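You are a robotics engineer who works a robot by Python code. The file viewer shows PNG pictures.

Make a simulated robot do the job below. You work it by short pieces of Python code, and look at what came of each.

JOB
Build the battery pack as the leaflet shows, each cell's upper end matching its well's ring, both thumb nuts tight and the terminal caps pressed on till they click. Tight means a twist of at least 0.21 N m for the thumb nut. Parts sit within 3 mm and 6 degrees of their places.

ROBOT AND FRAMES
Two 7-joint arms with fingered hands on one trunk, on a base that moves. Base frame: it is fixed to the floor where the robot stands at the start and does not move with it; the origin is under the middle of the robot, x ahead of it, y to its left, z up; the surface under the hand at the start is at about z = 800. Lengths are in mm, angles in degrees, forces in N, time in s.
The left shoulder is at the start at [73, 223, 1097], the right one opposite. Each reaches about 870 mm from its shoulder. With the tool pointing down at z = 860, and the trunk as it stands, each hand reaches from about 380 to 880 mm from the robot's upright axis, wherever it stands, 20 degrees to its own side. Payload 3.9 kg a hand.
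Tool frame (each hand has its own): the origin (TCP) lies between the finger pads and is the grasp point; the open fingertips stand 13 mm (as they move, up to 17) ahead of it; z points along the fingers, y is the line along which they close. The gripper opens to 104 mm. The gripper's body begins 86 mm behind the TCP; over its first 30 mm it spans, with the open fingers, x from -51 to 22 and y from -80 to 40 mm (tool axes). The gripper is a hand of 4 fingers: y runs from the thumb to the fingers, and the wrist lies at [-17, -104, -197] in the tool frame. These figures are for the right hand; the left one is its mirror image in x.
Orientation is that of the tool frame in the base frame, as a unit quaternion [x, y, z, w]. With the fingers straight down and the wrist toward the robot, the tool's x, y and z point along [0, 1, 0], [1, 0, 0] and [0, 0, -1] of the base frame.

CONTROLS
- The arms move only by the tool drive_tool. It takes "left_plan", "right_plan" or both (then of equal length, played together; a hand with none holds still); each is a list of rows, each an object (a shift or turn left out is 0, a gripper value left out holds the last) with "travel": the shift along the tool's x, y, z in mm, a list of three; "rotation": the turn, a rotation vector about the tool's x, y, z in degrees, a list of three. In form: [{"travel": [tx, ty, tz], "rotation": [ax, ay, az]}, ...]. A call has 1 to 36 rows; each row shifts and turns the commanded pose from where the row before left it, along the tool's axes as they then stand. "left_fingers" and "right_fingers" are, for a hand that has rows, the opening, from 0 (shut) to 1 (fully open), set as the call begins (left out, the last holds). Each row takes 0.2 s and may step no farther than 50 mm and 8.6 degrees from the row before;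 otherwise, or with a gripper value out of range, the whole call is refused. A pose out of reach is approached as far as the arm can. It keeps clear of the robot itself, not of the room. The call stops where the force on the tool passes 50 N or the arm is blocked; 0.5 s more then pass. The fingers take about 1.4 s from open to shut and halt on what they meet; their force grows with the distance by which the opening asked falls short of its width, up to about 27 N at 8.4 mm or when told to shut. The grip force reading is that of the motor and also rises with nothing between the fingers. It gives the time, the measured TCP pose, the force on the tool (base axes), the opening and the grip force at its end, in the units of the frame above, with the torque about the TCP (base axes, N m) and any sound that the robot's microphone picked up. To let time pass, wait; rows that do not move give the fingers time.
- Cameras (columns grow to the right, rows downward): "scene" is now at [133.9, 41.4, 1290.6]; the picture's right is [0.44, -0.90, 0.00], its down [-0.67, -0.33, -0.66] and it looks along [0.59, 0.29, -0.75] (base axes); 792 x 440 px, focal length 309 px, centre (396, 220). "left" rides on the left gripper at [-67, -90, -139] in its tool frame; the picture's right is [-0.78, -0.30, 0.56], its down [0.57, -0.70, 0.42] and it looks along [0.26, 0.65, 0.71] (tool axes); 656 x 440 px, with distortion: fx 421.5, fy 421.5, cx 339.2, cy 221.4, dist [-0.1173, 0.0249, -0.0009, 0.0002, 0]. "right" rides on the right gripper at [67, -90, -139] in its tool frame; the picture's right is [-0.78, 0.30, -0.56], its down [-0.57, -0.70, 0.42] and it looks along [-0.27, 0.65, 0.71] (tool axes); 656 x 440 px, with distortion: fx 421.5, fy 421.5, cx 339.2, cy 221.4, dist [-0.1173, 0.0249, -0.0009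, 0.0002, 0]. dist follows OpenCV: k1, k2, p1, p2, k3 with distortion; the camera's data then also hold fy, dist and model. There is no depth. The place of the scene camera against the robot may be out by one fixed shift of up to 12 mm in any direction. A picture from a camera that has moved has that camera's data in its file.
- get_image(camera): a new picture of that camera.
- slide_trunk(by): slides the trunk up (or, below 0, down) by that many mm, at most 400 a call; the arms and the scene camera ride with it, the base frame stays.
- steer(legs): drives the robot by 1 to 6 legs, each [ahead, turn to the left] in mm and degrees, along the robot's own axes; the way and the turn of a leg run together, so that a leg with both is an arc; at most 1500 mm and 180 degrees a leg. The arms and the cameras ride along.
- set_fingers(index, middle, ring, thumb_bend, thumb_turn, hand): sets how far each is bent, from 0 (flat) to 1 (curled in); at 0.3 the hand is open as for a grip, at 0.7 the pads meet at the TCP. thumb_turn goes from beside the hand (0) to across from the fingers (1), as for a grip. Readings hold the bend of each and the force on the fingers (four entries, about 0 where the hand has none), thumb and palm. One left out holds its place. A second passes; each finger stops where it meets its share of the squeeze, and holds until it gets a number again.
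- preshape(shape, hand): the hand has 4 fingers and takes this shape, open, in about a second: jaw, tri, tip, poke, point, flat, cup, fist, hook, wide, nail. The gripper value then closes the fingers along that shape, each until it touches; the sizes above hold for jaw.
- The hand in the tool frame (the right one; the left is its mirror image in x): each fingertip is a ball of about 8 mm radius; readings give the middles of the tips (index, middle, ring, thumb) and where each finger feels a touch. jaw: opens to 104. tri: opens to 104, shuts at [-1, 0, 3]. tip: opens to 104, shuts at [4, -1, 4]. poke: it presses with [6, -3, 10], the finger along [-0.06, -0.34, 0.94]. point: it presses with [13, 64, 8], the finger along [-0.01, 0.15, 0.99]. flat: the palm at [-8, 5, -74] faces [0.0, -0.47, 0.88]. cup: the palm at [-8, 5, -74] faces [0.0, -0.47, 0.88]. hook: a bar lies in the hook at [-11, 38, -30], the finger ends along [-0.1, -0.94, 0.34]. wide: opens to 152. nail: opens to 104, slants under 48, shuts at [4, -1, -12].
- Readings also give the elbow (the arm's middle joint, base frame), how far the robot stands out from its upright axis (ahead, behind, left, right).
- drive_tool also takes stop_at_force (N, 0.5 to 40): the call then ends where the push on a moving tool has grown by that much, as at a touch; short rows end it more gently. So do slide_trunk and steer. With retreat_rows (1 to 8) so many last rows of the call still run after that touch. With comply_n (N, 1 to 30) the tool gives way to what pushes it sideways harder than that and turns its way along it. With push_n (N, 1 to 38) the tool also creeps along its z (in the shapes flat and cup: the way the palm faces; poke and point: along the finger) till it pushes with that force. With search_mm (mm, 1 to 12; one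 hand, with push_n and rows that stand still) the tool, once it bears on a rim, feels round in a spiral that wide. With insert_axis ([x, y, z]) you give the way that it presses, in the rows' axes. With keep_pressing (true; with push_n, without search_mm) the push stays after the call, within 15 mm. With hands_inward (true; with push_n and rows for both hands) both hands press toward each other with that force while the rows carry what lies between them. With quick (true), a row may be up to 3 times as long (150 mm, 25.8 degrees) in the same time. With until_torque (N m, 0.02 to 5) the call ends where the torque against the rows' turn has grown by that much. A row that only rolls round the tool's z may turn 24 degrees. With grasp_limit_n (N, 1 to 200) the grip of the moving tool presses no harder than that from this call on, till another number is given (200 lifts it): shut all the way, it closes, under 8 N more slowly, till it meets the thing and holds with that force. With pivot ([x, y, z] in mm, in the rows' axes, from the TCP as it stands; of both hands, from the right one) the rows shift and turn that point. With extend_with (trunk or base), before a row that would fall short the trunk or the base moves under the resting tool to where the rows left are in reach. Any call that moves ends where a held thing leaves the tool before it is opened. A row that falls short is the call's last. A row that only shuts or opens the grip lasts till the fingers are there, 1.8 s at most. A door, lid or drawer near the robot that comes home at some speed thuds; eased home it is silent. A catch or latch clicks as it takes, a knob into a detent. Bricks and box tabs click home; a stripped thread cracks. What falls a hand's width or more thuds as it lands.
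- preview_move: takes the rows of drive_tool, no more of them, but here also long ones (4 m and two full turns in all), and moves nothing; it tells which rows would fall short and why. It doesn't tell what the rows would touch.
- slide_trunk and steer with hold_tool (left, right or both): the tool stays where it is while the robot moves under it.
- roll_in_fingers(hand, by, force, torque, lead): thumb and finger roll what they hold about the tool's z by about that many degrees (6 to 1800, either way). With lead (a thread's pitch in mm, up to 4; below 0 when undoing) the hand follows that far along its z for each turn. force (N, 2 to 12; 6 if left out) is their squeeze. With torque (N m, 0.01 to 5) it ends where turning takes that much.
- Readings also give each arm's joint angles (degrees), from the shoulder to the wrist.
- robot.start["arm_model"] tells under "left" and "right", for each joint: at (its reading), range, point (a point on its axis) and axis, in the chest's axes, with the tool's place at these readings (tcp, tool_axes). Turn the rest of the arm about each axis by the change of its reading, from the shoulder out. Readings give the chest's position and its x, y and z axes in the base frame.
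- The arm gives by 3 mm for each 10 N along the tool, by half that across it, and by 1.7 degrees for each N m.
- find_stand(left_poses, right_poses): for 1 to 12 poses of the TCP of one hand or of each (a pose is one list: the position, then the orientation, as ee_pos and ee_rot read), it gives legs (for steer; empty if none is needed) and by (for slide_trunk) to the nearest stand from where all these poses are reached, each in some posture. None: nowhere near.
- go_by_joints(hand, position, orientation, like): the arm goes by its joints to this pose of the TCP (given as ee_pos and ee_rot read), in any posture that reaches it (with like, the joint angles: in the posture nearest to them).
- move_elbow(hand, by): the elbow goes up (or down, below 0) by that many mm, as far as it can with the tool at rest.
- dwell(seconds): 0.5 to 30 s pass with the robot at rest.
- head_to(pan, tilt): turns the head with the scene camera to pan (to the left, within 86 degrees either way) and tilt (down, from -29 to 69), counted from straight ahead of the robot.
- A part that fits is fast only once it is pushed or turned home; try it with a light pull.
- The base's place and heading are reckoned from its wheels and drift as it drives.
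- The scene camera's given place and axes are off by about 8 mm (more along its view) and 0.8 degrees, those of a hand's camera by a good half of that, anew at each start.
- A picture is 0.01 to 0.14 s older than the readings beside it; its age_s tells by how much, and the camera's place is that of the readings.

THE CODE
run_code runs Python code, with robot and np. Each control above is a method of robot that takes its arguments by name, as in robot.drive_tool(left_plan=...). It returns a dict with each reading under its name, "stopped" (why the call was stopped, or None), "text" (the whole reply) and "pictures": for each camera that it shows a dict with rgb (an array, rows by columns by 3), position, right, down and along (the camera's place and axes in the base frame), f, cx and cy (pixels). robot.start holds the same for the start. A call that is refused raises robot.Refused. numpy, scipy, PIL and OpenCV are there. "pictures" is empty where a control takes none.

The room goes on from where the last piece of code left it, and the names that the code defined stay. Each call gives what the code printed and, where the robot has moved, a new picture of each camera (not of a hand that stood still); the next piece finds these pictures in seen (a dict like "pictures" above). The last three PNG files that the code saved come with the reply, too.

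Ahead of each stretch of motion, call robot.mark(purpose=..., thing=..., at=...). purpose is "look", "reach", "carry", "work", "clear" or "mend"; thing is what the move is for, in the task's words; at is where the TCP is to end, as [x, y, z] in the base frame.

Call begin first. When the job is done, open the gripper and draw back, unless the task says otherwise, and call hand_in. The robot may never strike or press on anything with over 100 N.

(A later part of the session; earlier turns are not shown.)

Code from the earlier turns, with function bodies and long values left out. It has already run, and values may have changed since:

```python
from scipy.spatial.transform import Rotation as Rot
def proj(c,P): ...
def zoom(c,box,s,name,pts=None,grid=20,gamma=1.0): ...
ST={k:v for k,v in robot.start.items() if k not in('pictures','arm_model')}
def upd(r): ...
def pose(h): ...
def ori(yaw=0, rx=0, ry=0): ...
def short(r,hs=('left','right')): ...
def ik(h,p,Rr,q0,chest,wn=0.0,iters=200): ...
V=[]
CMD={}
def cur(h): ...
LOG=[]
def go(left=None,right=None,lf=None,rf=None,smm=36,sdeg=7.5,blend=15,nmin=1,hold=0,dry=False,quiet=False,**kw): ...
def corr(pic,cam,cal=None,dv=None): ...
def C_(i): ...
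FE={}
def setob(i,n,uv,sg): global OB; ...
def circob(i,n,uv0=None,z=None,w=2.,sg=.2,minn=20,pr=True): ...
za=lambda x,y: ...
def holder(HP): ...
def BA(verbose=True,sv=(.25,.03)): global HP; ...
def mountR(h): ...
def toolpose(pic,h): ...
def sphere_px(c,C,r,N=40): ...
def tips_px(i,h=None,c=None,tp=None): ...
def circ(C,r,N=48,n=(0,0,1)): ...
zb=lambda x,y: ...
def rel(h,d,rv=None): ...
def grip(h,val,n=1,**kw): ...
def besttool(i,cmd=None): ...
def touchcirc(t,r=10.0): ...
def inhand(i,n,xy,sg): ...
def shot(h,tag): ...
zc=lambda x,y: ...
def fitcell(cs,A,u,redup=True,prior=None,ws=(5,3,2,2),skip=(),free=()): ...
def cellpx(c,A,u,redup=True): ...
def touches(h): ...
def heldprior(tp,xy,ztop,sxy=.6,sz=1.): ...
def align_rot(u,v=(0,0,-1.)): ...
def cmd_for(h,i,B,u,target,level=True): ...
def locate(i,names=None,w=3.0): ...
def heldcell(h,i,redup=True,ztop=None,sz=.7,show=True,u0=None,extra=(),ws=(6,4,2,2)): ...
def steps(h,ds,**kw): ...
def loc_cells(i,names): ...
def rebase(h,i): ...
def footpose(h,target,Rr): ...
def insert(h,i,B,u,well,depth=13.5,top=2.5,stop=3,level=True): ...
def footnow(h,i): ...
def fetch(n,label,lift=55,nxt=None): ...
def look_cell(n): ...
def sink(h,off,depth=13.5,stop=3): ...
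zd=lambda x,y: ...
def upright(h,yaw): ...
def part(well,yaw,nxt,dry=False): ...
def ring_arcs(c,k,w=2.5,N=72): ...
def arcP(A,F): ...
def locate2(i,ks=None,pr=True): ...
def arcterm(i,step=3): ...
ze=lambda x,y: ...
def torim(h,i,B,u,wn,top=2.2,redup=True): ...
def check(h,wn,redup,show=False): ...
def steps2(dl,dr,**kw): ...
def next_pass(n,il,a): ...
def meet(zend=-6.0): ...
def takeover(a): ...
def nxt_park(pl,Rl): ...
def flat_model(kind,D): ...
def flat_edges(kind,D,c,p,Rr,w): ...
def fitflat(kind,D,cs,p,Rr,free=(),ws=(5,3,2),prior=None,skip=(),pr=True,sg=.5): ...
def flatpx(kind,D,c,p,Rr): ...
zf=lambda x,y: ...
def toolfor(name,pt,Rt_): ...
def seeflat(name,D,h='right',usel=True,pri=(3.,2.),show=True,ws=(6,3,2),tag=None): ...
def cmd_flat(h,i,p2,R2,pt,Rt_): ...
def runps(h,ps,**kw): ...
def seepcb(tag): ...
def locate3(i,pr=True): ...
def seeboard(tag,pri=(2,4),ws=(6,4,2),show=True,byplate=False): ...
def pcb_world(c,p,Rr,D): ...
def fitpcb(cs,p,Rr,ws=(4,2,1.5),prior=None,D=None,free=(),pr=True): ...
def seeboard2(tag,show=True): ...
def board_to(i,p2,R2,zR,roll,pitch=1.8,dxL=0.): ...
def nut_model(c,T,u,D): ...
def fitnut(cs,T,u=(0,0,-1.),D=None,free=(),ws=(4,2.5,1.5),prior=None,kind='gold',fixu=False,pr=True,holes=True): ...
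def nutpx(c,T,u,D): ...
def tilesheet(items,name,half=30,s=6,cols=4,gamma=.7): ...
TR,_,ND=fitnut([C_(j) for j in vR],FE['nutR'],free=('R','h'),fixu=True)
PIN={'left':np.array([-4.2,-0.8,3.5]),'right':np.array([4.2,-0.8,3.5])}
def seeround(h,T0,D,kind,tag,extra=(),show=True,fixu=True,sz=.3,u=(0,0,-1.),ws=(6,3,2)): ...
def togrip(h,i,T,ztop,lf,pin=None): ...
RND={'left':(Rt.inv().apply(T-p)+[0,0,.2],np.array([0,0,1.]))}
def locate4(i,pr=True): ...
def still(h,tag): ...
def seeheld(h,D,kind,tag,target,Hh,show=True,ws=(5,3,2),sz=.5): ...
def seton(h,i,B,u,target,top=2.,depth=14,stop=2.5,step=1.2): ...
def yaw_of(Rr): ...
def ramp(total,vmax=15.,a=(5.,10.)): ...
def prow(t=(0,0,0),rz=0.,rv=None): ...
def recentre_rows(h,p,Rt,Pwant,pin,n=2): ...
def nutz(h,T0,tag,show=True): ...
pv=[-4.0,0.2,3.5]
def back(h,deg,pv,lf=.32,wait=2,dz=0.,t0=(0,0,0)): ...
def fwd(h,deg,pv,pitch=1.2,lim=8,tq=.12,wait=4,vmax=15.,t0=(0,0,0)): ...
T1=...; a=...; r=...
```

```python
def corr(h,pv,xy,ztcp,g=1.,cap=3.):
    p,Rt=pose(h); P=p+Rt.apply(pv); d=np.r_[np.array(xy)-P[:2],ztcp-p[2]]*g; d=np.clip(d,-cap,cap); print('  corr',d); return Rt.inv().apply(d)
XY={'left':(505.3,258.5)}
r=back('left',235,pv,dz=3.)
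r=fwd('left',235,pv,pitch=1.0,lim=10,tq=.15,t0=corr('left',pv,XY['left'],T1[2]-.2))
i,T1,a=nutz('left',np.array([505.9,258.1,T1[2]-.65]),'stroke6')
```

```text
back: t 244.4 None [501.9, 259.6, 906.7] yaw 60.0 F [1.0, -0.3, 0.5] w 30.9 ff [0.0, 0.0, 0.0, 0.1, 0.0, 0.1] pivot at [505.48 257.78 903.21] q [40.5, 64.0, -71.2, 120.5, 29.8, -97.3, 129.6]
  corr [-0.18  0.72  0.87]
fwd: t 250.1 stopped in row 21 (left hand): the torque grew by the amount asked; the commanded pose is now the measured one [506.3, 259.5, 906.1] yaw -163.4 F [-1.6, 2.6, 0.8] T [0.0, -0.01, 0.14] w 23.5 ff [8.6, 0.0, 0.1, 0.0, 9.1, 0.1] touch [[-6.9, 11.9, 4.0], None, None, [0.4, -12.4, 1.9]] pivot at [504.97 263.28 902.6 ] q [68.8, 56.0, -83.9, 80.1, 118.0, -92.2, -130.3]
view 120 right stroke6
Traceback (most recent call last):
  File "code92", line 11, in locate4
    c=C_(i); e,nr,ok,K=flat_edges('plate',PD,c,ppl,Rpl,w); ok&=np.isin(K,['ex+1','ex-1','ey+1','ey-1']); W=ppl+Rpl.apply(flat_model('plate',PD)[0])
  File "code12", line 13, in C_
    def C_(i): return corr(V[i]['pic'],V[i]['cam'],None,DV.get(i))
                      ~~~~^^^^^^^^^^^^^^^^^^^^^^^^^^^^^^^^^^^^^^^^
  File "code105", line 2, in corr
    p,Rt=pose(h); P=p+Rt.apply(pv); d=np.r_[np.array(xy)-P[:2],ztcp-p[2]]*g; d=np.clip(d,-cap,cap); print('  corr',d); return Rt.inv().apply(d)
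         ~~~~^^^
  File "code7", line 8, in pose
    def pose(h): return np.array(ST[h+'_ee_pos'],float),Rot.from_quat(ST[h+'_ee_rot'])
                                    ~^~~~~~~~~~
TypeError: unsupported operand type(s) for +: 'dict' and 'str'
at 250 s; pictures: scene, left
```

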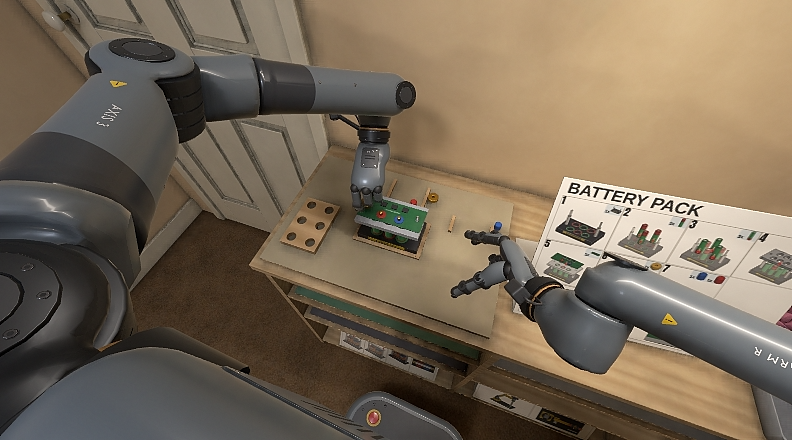

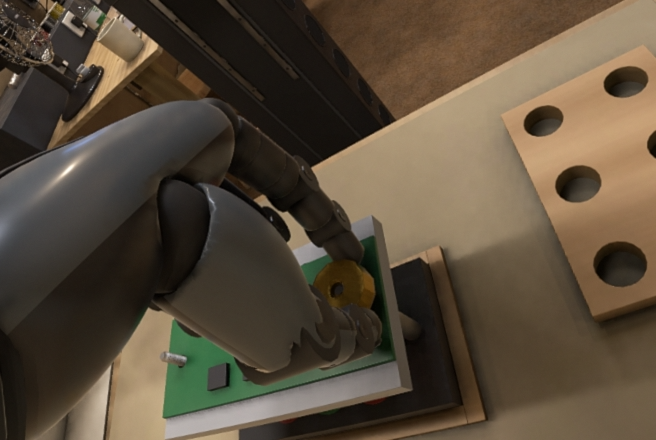

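```python
import linecache,re
fixup=corr
found=[]
for k,v in list(linecache.cache.items()):
    if k.startswith('code') and len(v)>2:
        src=''.join(v[2])
        if 'def corr(' in src: found.append(k); i0=src.index('def corr('); print(k,'\n',src[i0:i0+700],'\n-----')
print(found)
# other names I've just defined that may have existed before
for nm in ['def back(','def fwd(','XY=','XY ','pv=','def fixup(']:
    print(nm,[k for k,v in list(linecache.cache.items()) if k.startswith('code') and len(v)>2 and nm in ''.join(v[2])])
```

```text
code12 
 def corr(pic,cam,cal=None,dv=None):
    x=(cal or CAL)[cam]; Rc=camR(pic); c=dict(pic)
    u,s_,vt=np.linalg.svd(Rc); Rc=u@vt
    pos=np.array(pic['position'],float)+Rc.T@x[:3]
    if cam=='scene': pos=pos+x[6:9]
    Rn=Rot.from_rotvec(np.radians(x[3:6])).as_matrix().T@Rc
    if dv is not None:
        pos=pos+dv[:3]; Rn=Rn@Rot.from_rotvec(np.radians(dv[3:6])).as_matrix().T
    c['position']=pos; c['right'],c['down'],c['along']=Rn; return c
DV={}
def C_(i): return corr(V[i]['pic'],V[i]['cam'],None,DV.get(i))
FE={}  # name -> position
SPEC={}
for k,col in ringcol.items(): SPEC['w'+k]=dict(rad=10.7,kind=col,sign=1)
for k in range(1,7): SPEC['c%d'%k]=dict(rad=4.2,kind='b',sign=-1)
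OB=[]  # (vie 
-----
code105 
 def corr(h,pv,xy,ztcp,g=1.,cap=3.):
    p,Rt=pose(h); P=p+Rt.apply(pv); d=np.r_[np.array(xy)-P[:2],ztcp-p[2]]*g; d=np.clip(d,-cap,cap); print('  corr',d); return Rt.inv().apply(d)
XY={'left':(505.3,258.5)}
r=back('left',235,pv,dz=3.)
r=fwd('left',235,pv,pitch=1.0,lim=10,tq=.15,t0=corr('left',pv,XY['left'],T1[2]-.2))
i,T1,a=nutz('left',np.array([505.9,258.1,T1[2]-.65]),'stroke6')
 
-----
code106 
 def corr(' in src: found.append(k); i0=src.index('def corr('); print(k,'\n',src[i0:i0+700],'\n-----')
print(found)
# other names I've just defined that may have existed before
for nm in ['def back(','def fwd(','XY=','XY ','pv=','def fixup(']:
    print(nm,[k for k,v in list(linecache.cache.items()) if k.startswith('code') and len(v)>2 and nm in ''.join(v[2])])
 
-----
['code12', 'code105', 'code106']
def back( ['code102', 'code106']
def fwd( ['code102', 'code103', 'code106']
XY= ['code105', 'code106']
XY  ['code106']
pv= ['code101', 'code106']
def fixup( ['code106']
at 250 s; pictures: none, as the robot has not moved
```

```python
src=''.join(linecache.cache['code12'][2]); i0=src.index('def corr('); i1=src.index('DV={}',i0); exec(src[i0:i1],globals())
i,T1,a=nutz('left',np.array([505.9,258.1,907.1]),'stroke6')
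print(LOG[-1]['text'])
```

```text
view 121 right stroke6
view 122 left stroke6
 tool [506.09 259.25 906.7 ] [   0.08   -0.08 -163.24]
 nut top z 907.17 gap to board 0.67 own cam [506.04 258.29 907.2 ] in hand [ 1.48  1.   -0.34] yaw -163.2
t: 250.1
left_ee_pos: [506.3, 259.5, 906.1]
left_ee_rot: [0.802, -0.598, 0.0, 0.0]
left_force: [-1.6, 2.6, 0.8]
left_ft_torque: [0.0, -0.01, 0.14]
left_gripper_width: 23.5
left_gripper_force: 9.9
left_shape: tip
left_bend: [0.63, 1.0, 1.0, 0.61, 1.0]
left_finger forces: [8.6, 0.0, 0.1, 0.0, 9.1, 0.1]
left_fingertips: [[-7.7, 17.2, 4.2], [9.9, -2.4, -57.7], [29.8, -4.8, -63.8], [-1.4, -18.9, 2.2]]
left_touch: [[-6.9, 11.9, 4.0], -, -, [0.4, -12.4, 1.9]]
left_joint angles: [68.8, 56.0, -83.9, 80.1, 118.0, -92.2, -130.3]
left_elbow: [318.6, 395.0, 1255.2]
right_ee_pos: [417.7, 13.9, 949.8]
right_ee_rot: [0.653, 0.654, 0.273, -0.268]
right_force: [0.2, 0.3, 0.3]
right_ft_torque: [-0.01, -0.03, 0.0]
right_gripper_width: 98.5
right_gripper_force: 0.0
right_shape: tri
right_bend: [0.32, 0.32, 0.95, 0.32, 0.98]
right_finger forces: [0.1, 0.1, 0.0, 0.0, 0.0, 0.0]
right_fingertips: [[11.6, 55.5, 4.1], [-10.7, 57.9, 4.0], [-30.1, -7.2, -54.1], [0.1, -59.0, 1.5]]
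right_joint angles: [42.7, 65.1, -69.2, 129.0, -163.9, 36.3, -64.3]
right_elbow: [235.7, -454.3, 1193.4]
left joints allow a turn about the tool's z of: [60.0, -100.0]
trunk travel left (down, up): [-731.0, 209.0]
robot x, y, heading: [-2.7, -1.1, 0.0]
stands out: [668.0, 235.0, 470.0, 516.0]
chest position: [-0.8, 0.8, 1278.0]
chest axes: [[1.0, 0.0, 0.0004], [0.0, 1.0, -0.0006], [-0.0004, 0.0006, 1.0]]
head pan, tilt: [23.0, 55.0]
stopped in row 21 (left hand): the torque grew by the amount asked; the commanded pose is now the measured one
at 250 s; pictures: a.png, b.png
```

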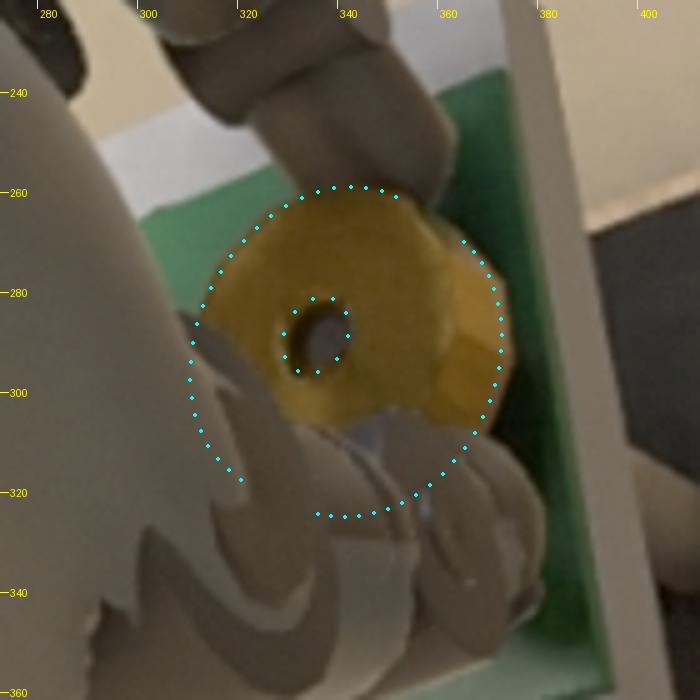

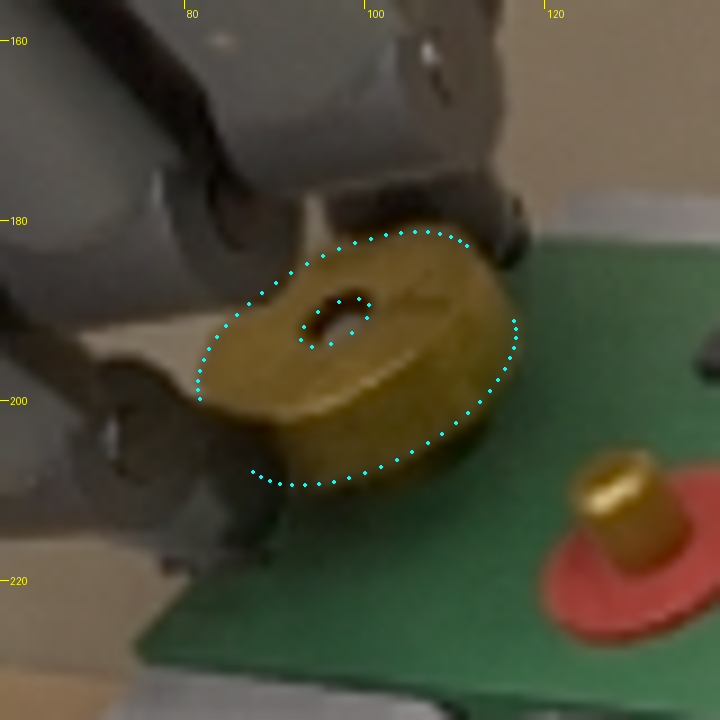

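```python
rr=ramp(-70,vmax=15.,a=(5.,10.))
nutpv=[1.48,1.0,3.5]   # turn about the nut's own axis while the hand slides back onto it
p0,R0=pose('left'); N0=p0+R0.apply(nutpv); ps=[]; acc=0
ps+=[(p0,R0)]*2
for k,v in enumerate(rr):
    acc+=v; Rk=R0*Rot.from_euler('z',acc,degrees=True); f=min(1,(k+1)/3); ak=np.array(nutpv)*(1-f)+np.array(pv)*f
    ps.append((N0-Rk.apply(ak)+[0,0,.3*f],Rk))
ps+=[ps[-1]]
CMD['left']=None
try: r=runps('left',ps,left_fingers=.32)
except robot.Refused as e: print('refused',e)
```

```text
off target [ 0.13 -1.86  0.  ]
t 253.2 stopped: None
  left [509.9, 255.9, 906.4] rot [ -0.34  -0.01 -93.55] F [0.9, 0.6, 0.8] T [-0.01, 0.01, 0.01] w 33.1 gf 0.1
    tips [[-9.0, 23.9, 3.4], [10.8, -3.1, -45.8], [30.4, -7.3, -54.2], [-1.1, -24.4, 3.2]] ff [0.0, 0.0, 0.0, 0.0, 0.0, 0.1] q [60.4, 75.2, -79.6, 96.4, 127.5, -53.5, -79.9] elbow [244.6, 464.1, 1278.0]
  | left joints allow a turn about the tool's z of: [130.0, -30.0]
  chest [-0.6, -0.7, 1277.8]
at 253 s; pictures: scene, left
```

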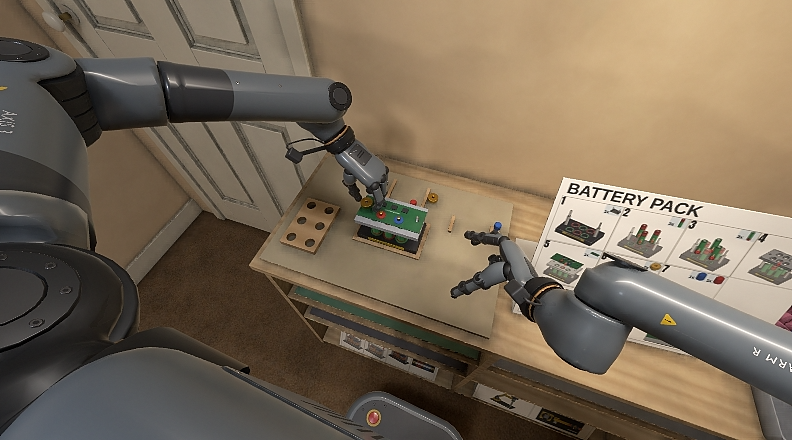

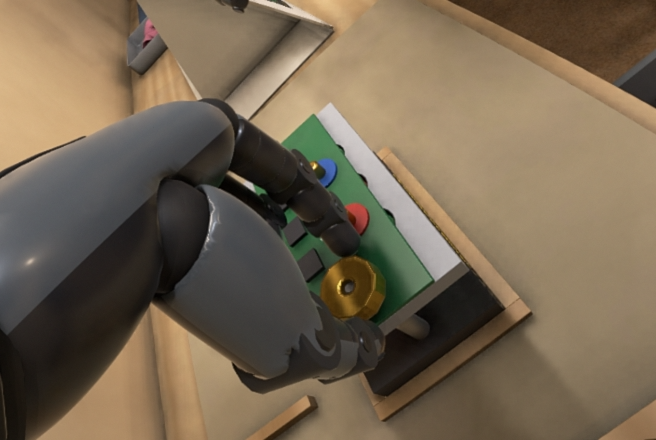

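```python
i,T1,a=nutz('left',np.array([505.9,258.1,907.15]),'final0')
```

```text
view 123 right final0
view 124 left final0
 tool [510.26 256.34 907.25] [ -0.26   0.28 -93.48]
 nut top z 906.83 gap to board 0.33 own cam [506.02 257.72 906.9 ] in hand [-3.78 -0.51 -0.12] yaw -93.5
at 253 s; pictures: a.png, b.png
```

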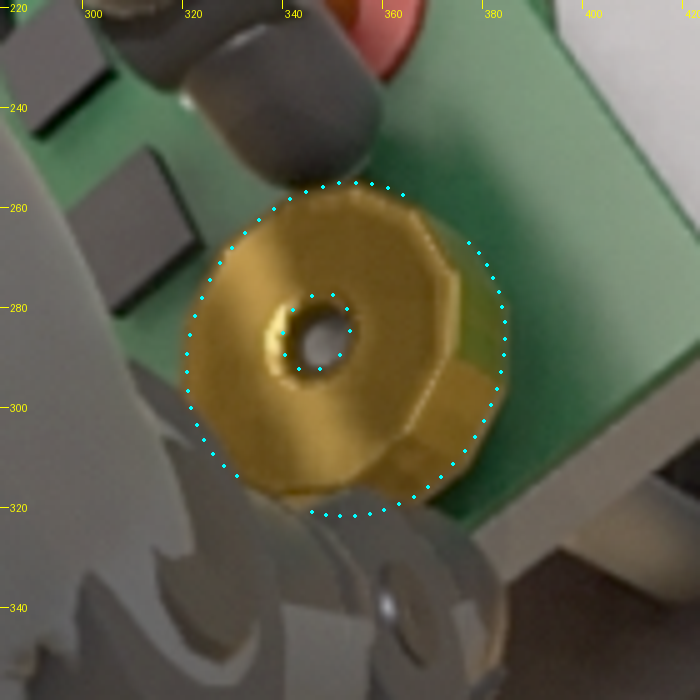

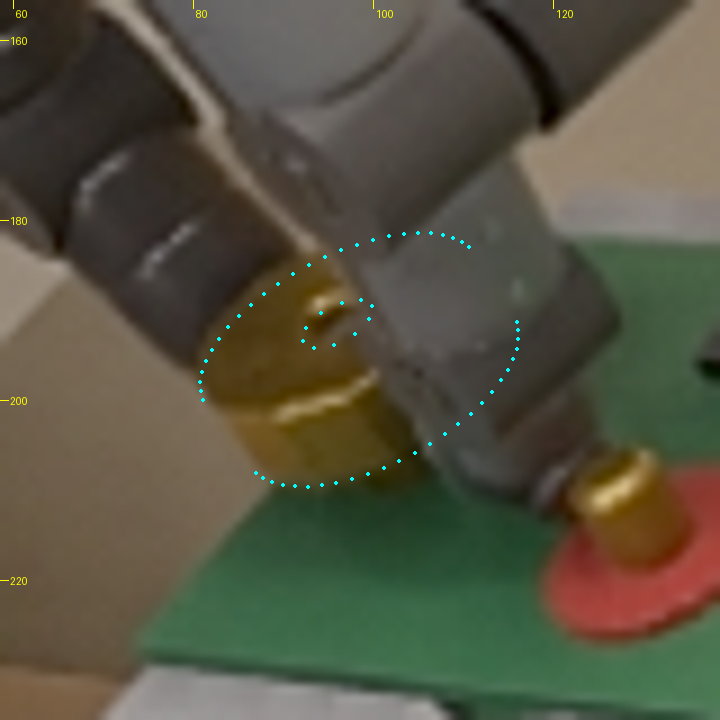

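```python
robot.mark(purpose='work',thing='left thumb nut',at=[508,254,906])
pv2=[-3.9,-0.4,3.5]
rows=[prow()]*7+[prow(rz=3.)]*25
r=upd(robot.drive_tool(left_plan=rows,pivot=pv2,left_fingers=0.,grasp_limit_n=22,until_torque=.28)); LOG.append(r); CMD['left']=None
short(r,['left']); print('yaw',yaw_of(pose('left')[1]))
```

```text
t 261.2 stopped: stopped in row 22 (left hand): the torque grew by the amount asked; the commanded pose is now the measured one
  left [508.8, 252.9, 907.2] rot [  -0.02   -0.26 -134.56] F [0.2, 0.3, -0.1] T [-0.02, 0.03, 0.28] w 19.5 gf 21.8
    tips [[-7.7, 17.0, 4.4], [11.3, -1.6, -57.2], [29.9, -4.0, -64.0], [1.7, -19.8, 3.2]] ff [20.5, 0.0, 0.1, 0.0, 20.1, 0.0] q [63.8, 61.8, -78.6, 82.3, 124.1, -80.8, -110.5] elbow [295.0, 421.6, 1255.4]
  | left_touch: [[-7.5, 12.4, 3.6], -, -, [0.2, -14.1, 3.0]]
  | left joints allow a turn about the tool's z of: [90.0, -70.0]
  | stopped in row 22 (left hand): the torque grew by the amount asked; the commanded pose is now the measured one
  chest [0.2, 0.2, 1280.7]
yaw -134.56069935251983
at 261 s; pictures: scene, left
```

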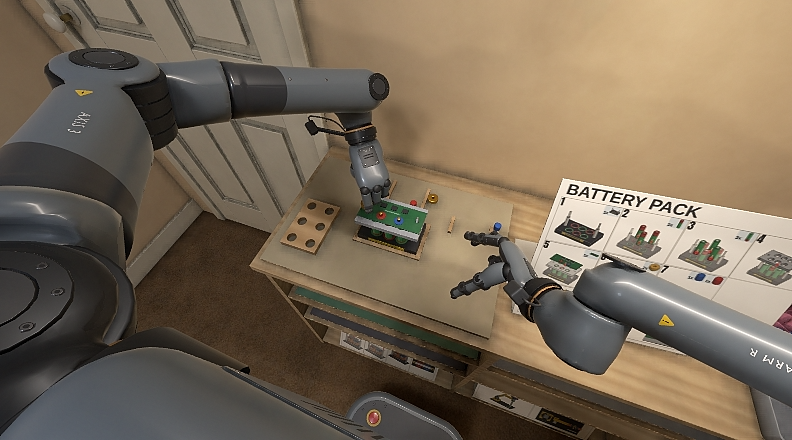

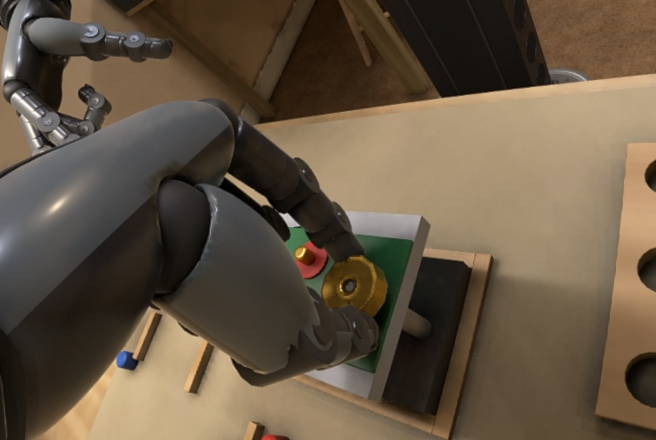

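```python
i,T1,a=nutz('left',np.array([505.9,258.1,907.0]),'final1')
for k in range(4):
    r=robot.get_image(camera='left'); print(r.get('t'),r.get('left_ft_torque'),r.get('left_force'))
c=C_(i); zoom(c,(285,215,425,355),5,'c.png',gamma=.7)
```

```text
view 125 right final1
view 126 left final1
 tool [508.42 253.54 907.58] [  -0.25   -0.2  -134.45]
 nut top z 906.9 gap to board 0.4 own cam [505.49 258.02 906.94] in hand [-4.43 -0.06  0.34] yaw -134.4
None None None
None None None
None None None
None None None
at 261 s; pictures: a.png, b.png, c.png
```

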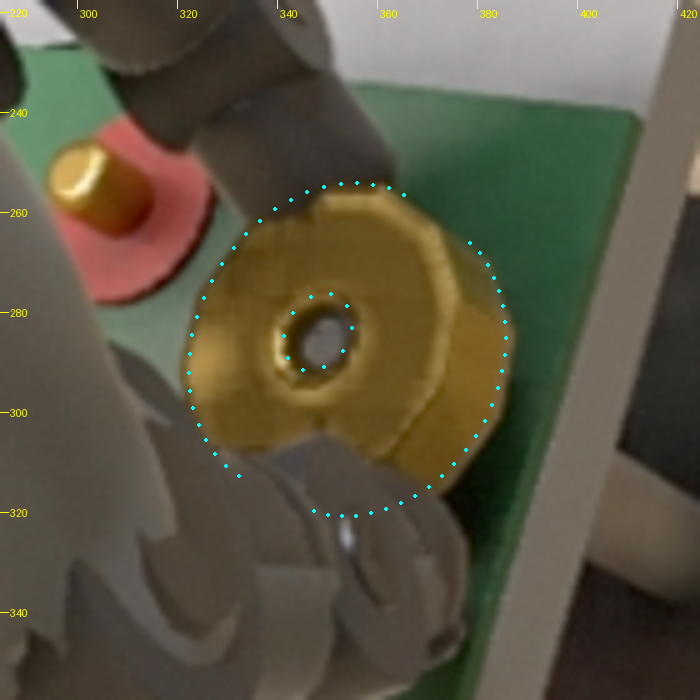

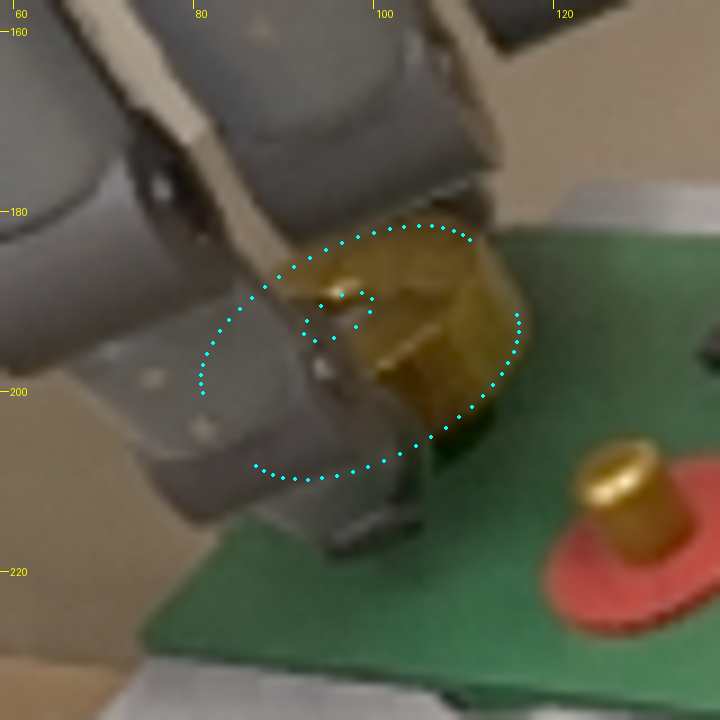

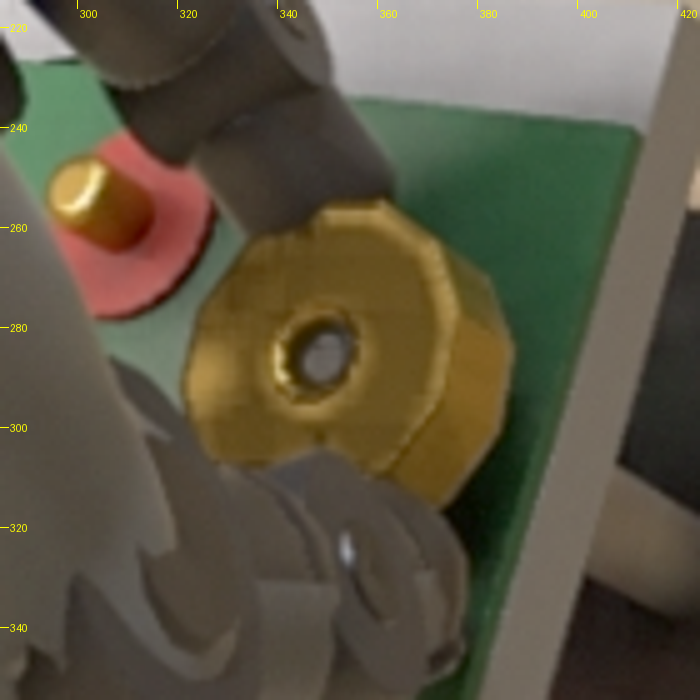

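```python
r=upd(robot.drive_tool(left_plan=[prow(rz=2.)]*6,pivot=[-4.3,-0.1,3.5],until_torque=.05)); LOG.append(r); CMD['left']=None
short(r,['left']); print('yaw',yaw_of(pose('left')[1]))
i=shot('left','final2'); zoom(C_(i),(285,215,425,355),5,'c.png',gamma=.7)
```

```text
t 262.7 stopped: None
  left [508.3, 250.0, 906.8] rot [   0.32   -0.35 -146.62] F [4.0, -5.2, 0.2] T [-0.06, 0.04, 0.18] w 19.6 gf 22.1
    tips [[-7.8, 16.7, 4.5], [11.3, -1.6, -57.2], [29.9, -4.0, -64.0], [2.0, -18.5, 2.5]] ff [20.4, 0.0, 0.1, 0.1, 19.8, 0.1] q [64.6, 58.6, -78.6, 80.6, 121.0, -86.8, -118.5] elbow [303.8, 408.2, 1249.4]
  | left_touch: [[-9.5, 12.2, 4.4], -, -, [-0.2, -12.5, 2.6]]
  | left joints allow a turn about the tool's z of: [80.0, -90.0]
  chest [1.4, -1.0, 1280.1]
yaw -146.61801169371873
view 127 left final2
 tool [508.48 250.21 907.4 ] [  -0.33   -0.61 -146.67]
at 263 s; pictures: scene, left, c.png
```

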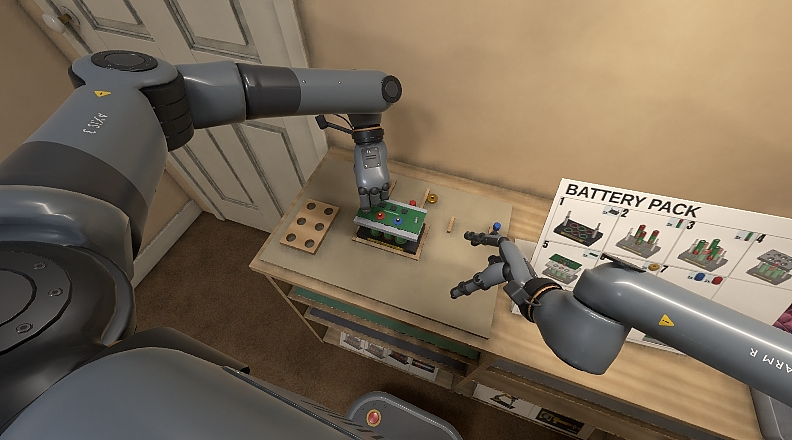

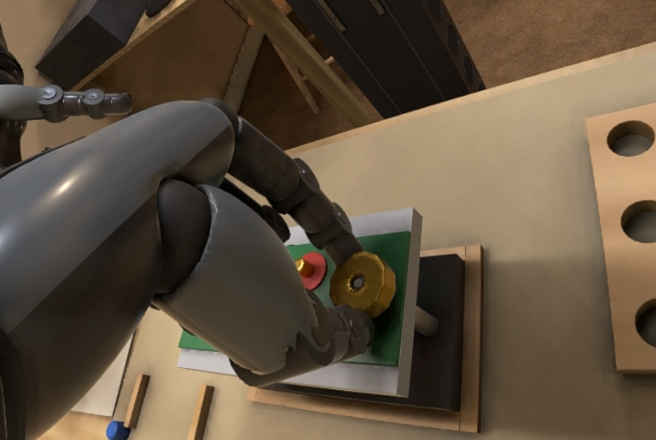

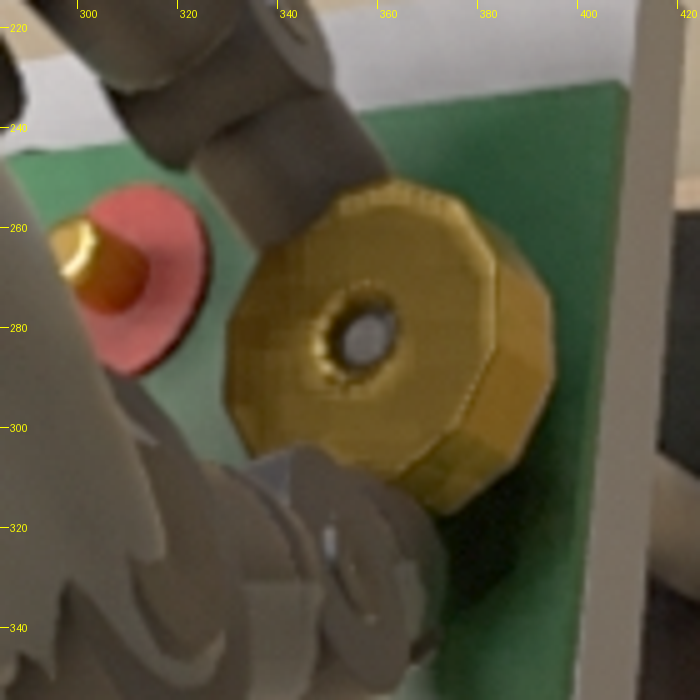

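```python
print(TR,FE['studR'])
q=np.array(ST['left_joint angles'])
for yw in (60,45,30,0,-60,-120,-160,-175,-190,-200):
    q,e,m,el=ik('left',[512,138,909],ori(yw),q if yw!=60 else np.array([32,60,-61,119,25,-101,124.]),[0,0,1277]); print(yw,q.round(0),round(e,2),round(m,1),el.round(0))
p0,R0=pose('left')
Rg=ori(5); hov=np.array([TR[0],TR[1],TR[2]+16])-Rg.apply([PIN['left'][0],PIN['left'][1],0])
W=[(p0+[0,0,26],R0),(np.array([570,200,945.]),ori(-70)),(np.array([hov[0]-5,hov[1]+5,905.]),ori(-8)),(hov,Rg)]
PS=go(left=W,dry=True,sdeg=8.2)
```

```text
[641.22 138.23 827.48] [512.15 138.21 905.49]
60 [ 72.  48. -98. 114.  50. -96. 150.] 0.0 19.2 [ 339.  361. 1245.]
45 [ 64.  52. -93. 118.  36. -93. 135.] 0.0 22.1 [ 316.  388. 1221.]
30 [ 52.  55. -84. 120.  24. -88. 116.] 0.0 23.6 [ 281.  413. 1189.]
0 [ 27.  55. -59. 122.  14. -71.  74.] 0.0 22.0 [ 202.  436. 1126.]
-60 [ 27.  61. -47. 116.  66. -49.  -9.] 0.0 27.7 [ 201.  454. 1153.]
-120 [ 51.  53. -59.  92. 108. -75. -81.] 0.0 39.8 [ 291.  405. 1191.]
-160 [  71.   44.  -81.   78.  119.  -89. -117.] 0.0 26.2 [ 347.  342. 1239.]
-175 [  76.   40.  -88.   76.  119.  -92. -129.] 0.0 22.9 [ 359.  319. 1253.]
-190 [  80.   37.  -94.   76.  117.  -94. -140.] 0.0 20.7 [ 367.  301. 1264.]
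-200 [  82.   36.  -97.   78.  115.  -95. -147.] 0.0 19.8 [ 370.  292. 1270.]
21 rows; every row is in reach
left fingertips at the last pose, as now bent (base frame): [[657.0, 138.0, 840.0], [637.0, 155.0, 901.0], [634.0, 174.0, 908.0], [622.0, 146.0, 842.0]]
at 263 s; pictures: scene
```

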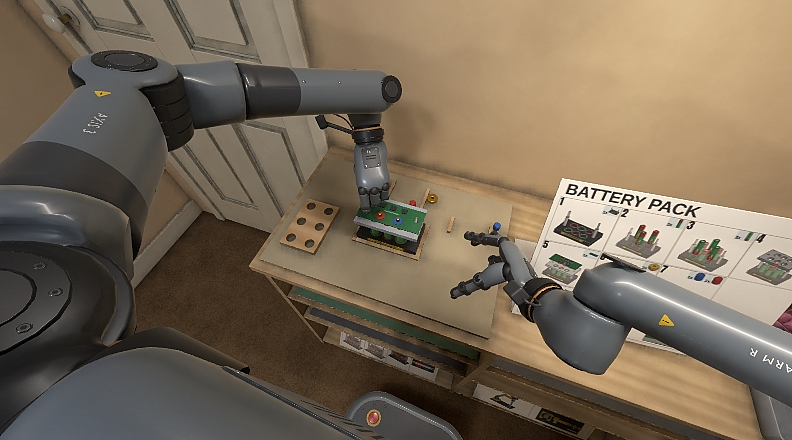

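```python
robot.mark(purpose='clear',thing='left thumb nut',at=[float(v) for v in p0+[0,0,26]])
r=grip('left',.40,n=3)
robot.mark(purpose='reach',thing='right thumb nut',at=[float(v) for v in hov])
CMD['left']=None
r=go(left=W,sdeg=8.2,hold=1)
i,T,u=seeround('left',np.array(TR),ND,'gold','overR')
```

```text
t 264.9 stopped: None
  left [507.9, 250.8, 907.8] rot [   0.32   -0.35 -146.62] F [0.7, -0.1, 0.0] T [0.0, 0.0, 0.04] w 41.6 gf 0.0
    tips [[-9.0, 28.2, 3.4], [11.5, -4.0, -46.4], [30.0, -6.7, -53.7], [0.7, -30.0, 3.8]] ff [0.0, 0.0, 0.1, 0.0, 0.1, 0.0] q [64.6, 58.4, -78.6, 80.4, 121.0, -86.9, -118.5] elbow [303.8, 408.2, 1249.4]
  | left joints allow a turn about the tool's z of: [80.0, -90.0]
  chest [0.4, -1.1, 1279.8]
left 21 rows; off target [ 0.25  1.62 -1.78] [ 0.25 -0.07 -0.38]
t 269.5 stopped: None
  left [641.9, 144.1, 841.7] rot [ 0.24 -0.09  4.62] F [-0.5, -0.3, 0.2] T [0.03, 0.01, 0.0] w 41.6 gf 0.0
    tips [[-9.0, 28.2, 3.4], [11.5, -4.0, -46.4], [30.0, -6.7, -53.7], [0.7, -30.0, 3.8]] ff [0.0, 0.0, 0.0, 0.0, 0.1, 0.1] q [53.9, 46.3, -84.8, 87.0, 25.0, -50.9, 86.3] elbow [302.3, 379.1, 1173.4]
  | left joints allow a turn about the tool's z of: [40.0, -90.0]
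  chest [0.5, -1.2, 1279.5]
view 128 left overR
 tool [642.45 144.24 842.45] [ 0.41 -0.05  4.74]
gold [640.28 137.49 827.77] tilt [0.01 0.01] {}
    {'low': (22, -0.13), 'top': (25, -0.22)} hole [-0.59  0.12]
 top in hand [-6.65 -2.74 14.63]
at 270 s; pictures: scene, left, a.png
```

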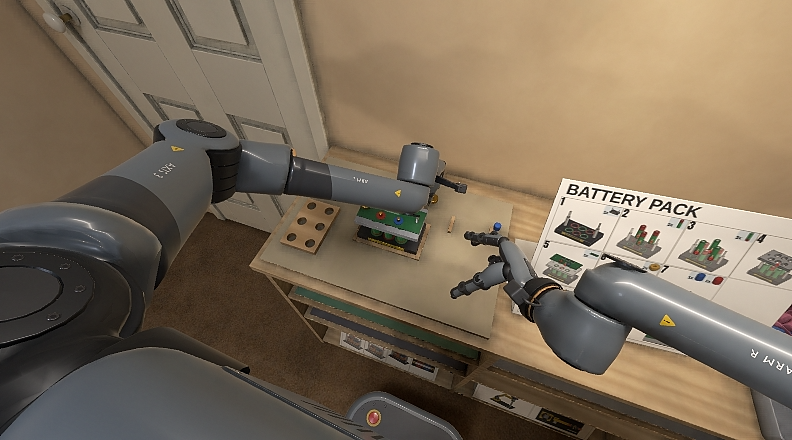

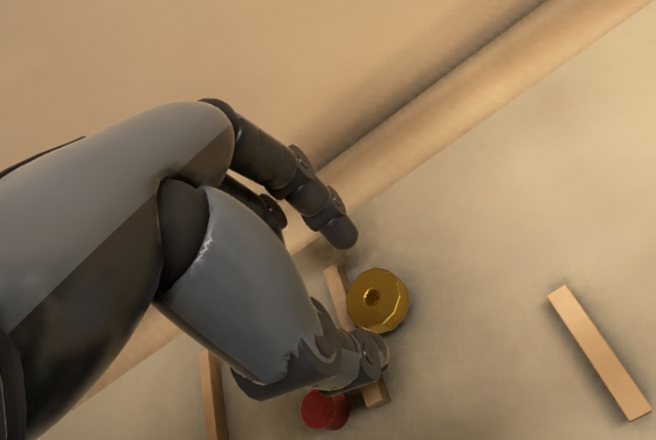

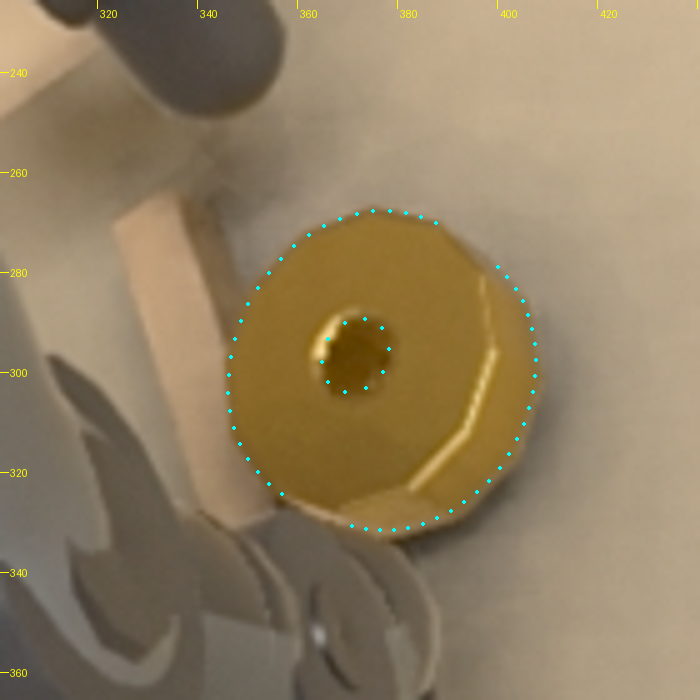

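```python
c=C_(i)
zoom(c,(290,240,430,430),4,'a.png',gamma=.7)
print([n for n in ('ray','onz','backz','hit','unproj','atz') if n in globals()])
def bpz(c,uv,z):
    from scipy.optimize import least_squares as ls
    return np.r_[ls(lambda xy:proj(c,np.r_[xy,z])[0]-np.array(uv),[620.,140.]).x,z]
for uv,z in (((337,264),820.4),((323,270),820.4),((342,266),812.4),((390,401),812.4),((381,401),820.4),((366,407),820.4)):
    print(uv,bpz(c,uv,z))
```

```text
['ray', 'onz']
(337, 264) [670.62 153.23 820.4 ]
(323, 270) [671.96 161.97 820.4 ]
(342, 266) [673.68 154.73 812.4 ]
(390, 401) [600.16 150.66 812.4 ]
(381, 401) [599.38 150.85 820.4 ]
(366, 407) [599.6  158.29 820.4 ]
at 270 s; pictures: a.png
```

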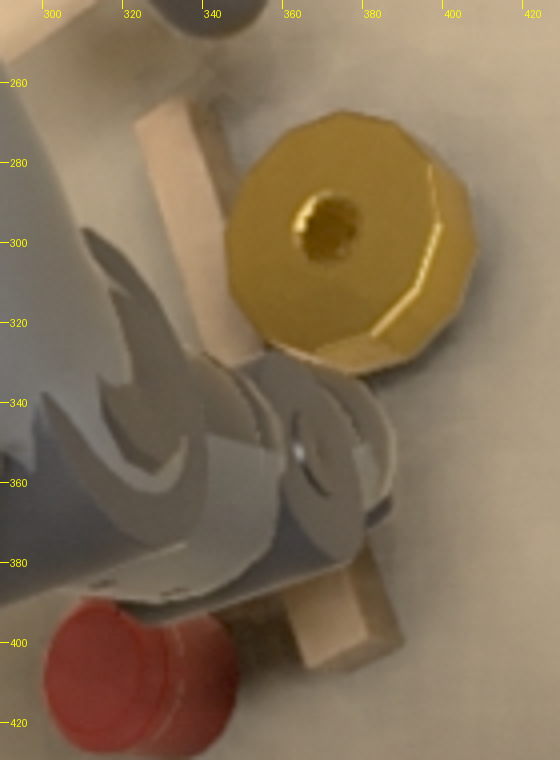

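```python
p,Rt=V[i]['tp']; pc,Rc=cur('left')
dR=Rot.from_euler('z',5,degrees=True); Rn=dR*Rt
pn=T-Rn.apply([PIN['left'][0],PIN['left'][1],-0.3])
tgt=(pc+(pn-p),dR*Rc)
robot.mark(purpose='reach',thing='right thumb nut',at=[float(v) for v in pn])
r=go(left=[(np.r_[tgt[0][:2],pc[2]-6],tgt[1]),tgt],lf=.37,smm=7,blend=4,hold=1,stop_at_force=4)
i,T,u=seeround('left',T,ND,'gold','atR')
```

```text
left 5 rows; off target [-2.06  3.49 -0.12] [ 0.41 -0.05 -0.02]
t 271.2 stopped: None
  left [637.5, 143.5, 828.4] rot [ 0.4  -0.12  9.98] F [-0.7, 0.5, 0.3] T [0.03, -0.04, -0.02] w 36.9 gf 0.0
    tips [[-8.9, 26.4, 5.5], [10.8, -3.1, -46.0], [30.0, -6.7, -53.7], [0.2, -28.6, 2.3]] ff [0.1, 0.0, 0.0, 0.0, 0.0, 0.0] q [53.4, 43.9, -85.8, 85.2, 23.4, -54.0, 92.3] elbow [307.4, 363.2, 1162.5]
  | left joints allow a turn about the tool's z of: [50.0, -90.0]
  chest [-0.4, -0.7, 1280.2]
view 129 left atR
 tool [638.74 142.06 828.22] [ 0.4  -0.09 10.05]
gold [640.57 137.83 828.24] tilt [0.01 0.01] {}
    {'low': (20, -0.07), 'top': (22, -0.51)} hole [-0.63 -0.16]
 top in hand [-4.49  1.06 -0.05]
at 271 s; pictures: scene, left, a.png
```

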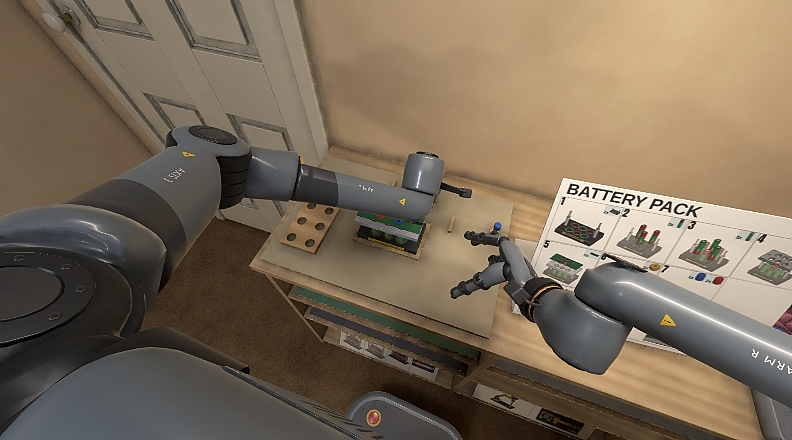

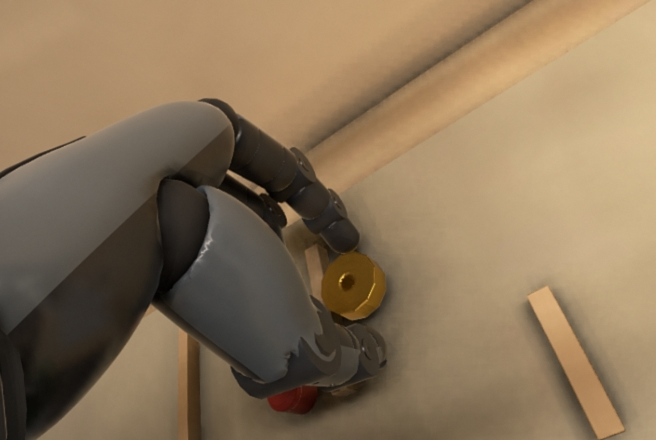

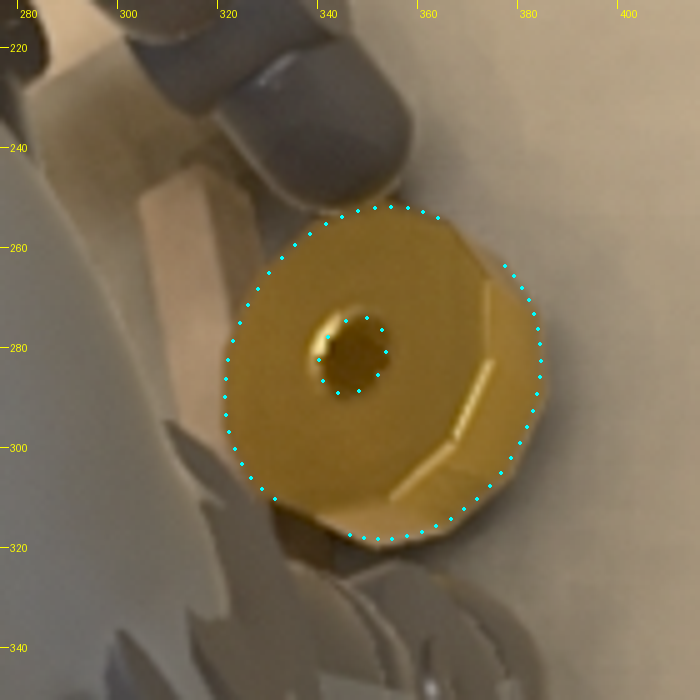

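```python
r=grip('left',0.,n=8,grasp_limit_n=10)
i,T,u=seeround('left',T,ND,'gold','gripR',fixu=False)
p,Rt=V[i]['tp']; RND['left']=(Rt.inv().apply(T-p),Rt.inv().apply(u)); print(RND['left'])
```

```text
t 273.5 stopped: None
  left [638.0, 143.7, 828.2] rot [ 0.4  -0.12  9.98] F [0.0, 0.6, -0.6] T [0.01, 0.02, -0.04] w 24.3 gf 9.9
    tips [[-7.6, 17.3, 4.4], [11.4, -2.8, -56.7], [30.2, -4.8, -64.0], [1.5, -21.2, 2.3]] ff [8.3, 0.0, 0.0, 0.0, 8.4, 0.1] q [53.4, 43.8, -85.8, 85.0, 23.4, -54.0, 92.3] elbow [305.1, 363.9, 1161.2]
  | left_touch: [[-6.4, 11.8, 4.6], -, -, [-1.3, -14.5, 1.7]]
  | left joints allow a turn about the tool's z of: [50.0, -90.0]
  chest [-0.3, -0.7, 1280.2]
view 130 left gripR
 tool [639.04 142.17 828.09] [ 0.41 -0.08 10.05]
gold [638.66 138.16 828.15] tilt [4.14 0.8 ] {}
    {'low': (15, 0.0), 'top': (24, 0.06)} hole [ 0.06 -0.08]
 top in hand [-3.88 -1.06 -0.09]
(array([-3.88, -1.06, -0.09]), array([-0.01,  0.07,  1.  ]))
at 274 s; pictures: scene, left, a.png
```

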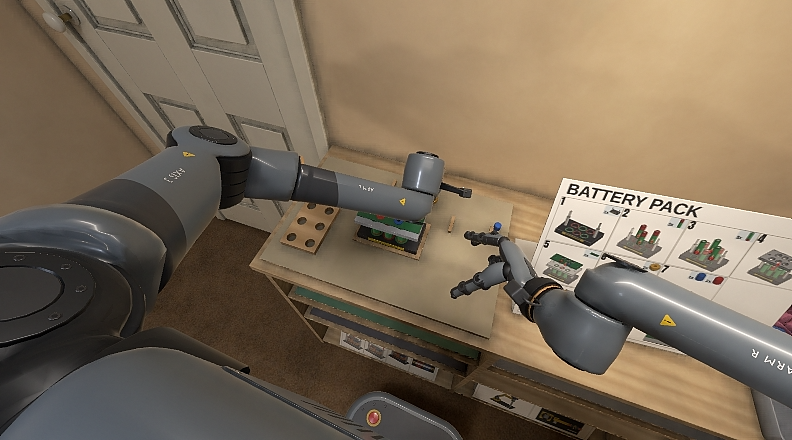

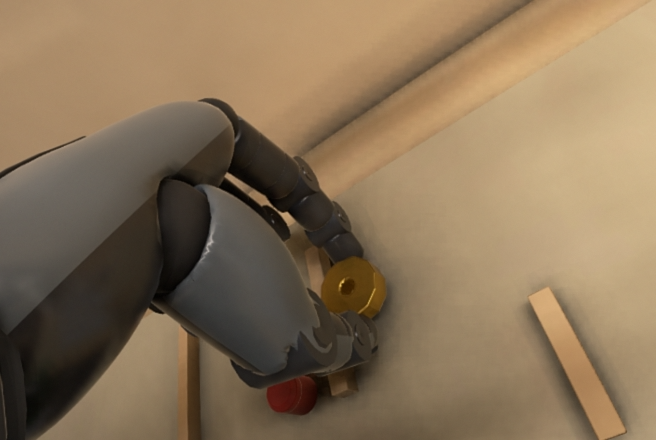

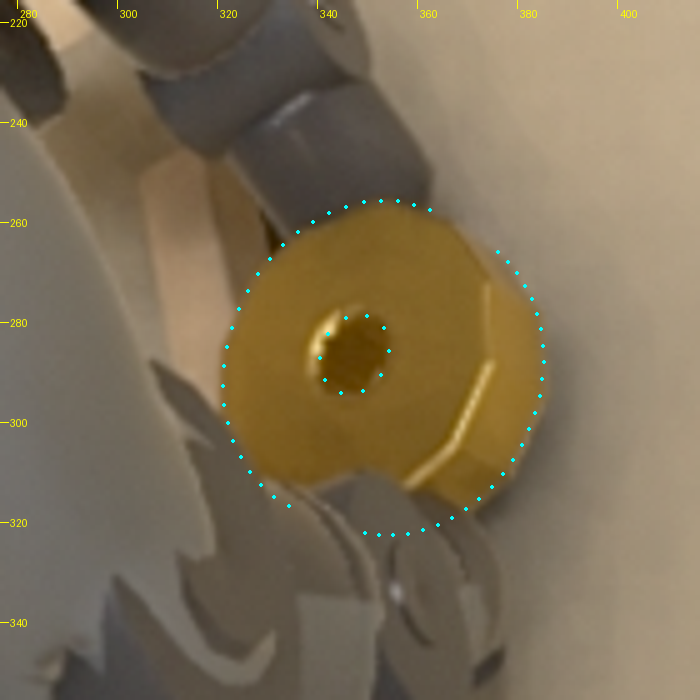

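```python
NH=15.8
Rp=ori(-12); a=RND['left'][0]
pt=np.array(FE['studR'])+[0,0,5.5+NH]-Rp.apply(a)
robot.mark(purpose='carry',thing='right thumb nut',at=[float(v) for v in pt-[0,0,15]])
p0,R0=cur('left')
r=go(left=[(p0+[0,0,45],R0),(np.array([612,143,928.]),ori(3)),(np.array([pt[0]+22,pt[1],938.]),ori(-10)),(pt,Rp)],smm=30,blend=20,hold=1)
i,B,u,T=seeheld('left',ND,'gold','overpostR',np.array(FE['studR']),NH)
```

```text
left 9 rows; off target [-1.8   3.31 -0.3 ] [ 0.09  0.07 -0.34]
t 275.7 stopped: None
  left [512.2, 145.1, 926.4] rot [  0.07   0.09 -12.34] F [0.6, 0.5, -0.3] T [-0.01, -0.04, 0.05] w 24.4 gf 10.3
    tips [[-7.6, 17.3, 4.4], [10.9, -2.2, -58.2], [30.2, -4.8, -64.0], [-1.3, -20.5, 3.3]] ff [8.7, 0.1, 0.0, 0.0, 8.7, 0.0] q [51.5, 71.6, -84.6, 125.5, 21.6, -52.2, 80.4] elbow [240.4, 464.7, 1241.4]
  | left_touch: [[-7.1, 11.9, 4.5], -, -, [-2.2, -15.3, 3.0]]
  | left joints allow a turn about the tool's z of: [40.0, -110.0]
  chest [-0.0, -0.7, 1280.6]
view 131 right overpostR
 by stack 16 67 [ 0.62 -1.23 -0.42 -0.09 -0.02 -0.  ]
view 132 left overpostR
 tool [512.73 143.97 926.52] [  0.21   0.02 -12.18]
 by stack 21 41 [ 0.24  1.03 -0.41 -0.02  0.01  0.1 ]
gold [509.75 140.67 927.62] tilt [ 1.24 -0.19] {}
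    {'low': (14, 0.07), 'top': (10, 0.17)} hole [-0.34 -0.12]
    {'low': (16, 0.37), 'top': (22, -0.06)} hole [-0.13 -0.21]
 in hand [-4.91 -2.24 -1.52] [-0.13  1.29] | foot - target [-2.06  2.4   6.33] top z 927.6170727040884
at 276 s; pictures: scene, left, a.png, b.png
```

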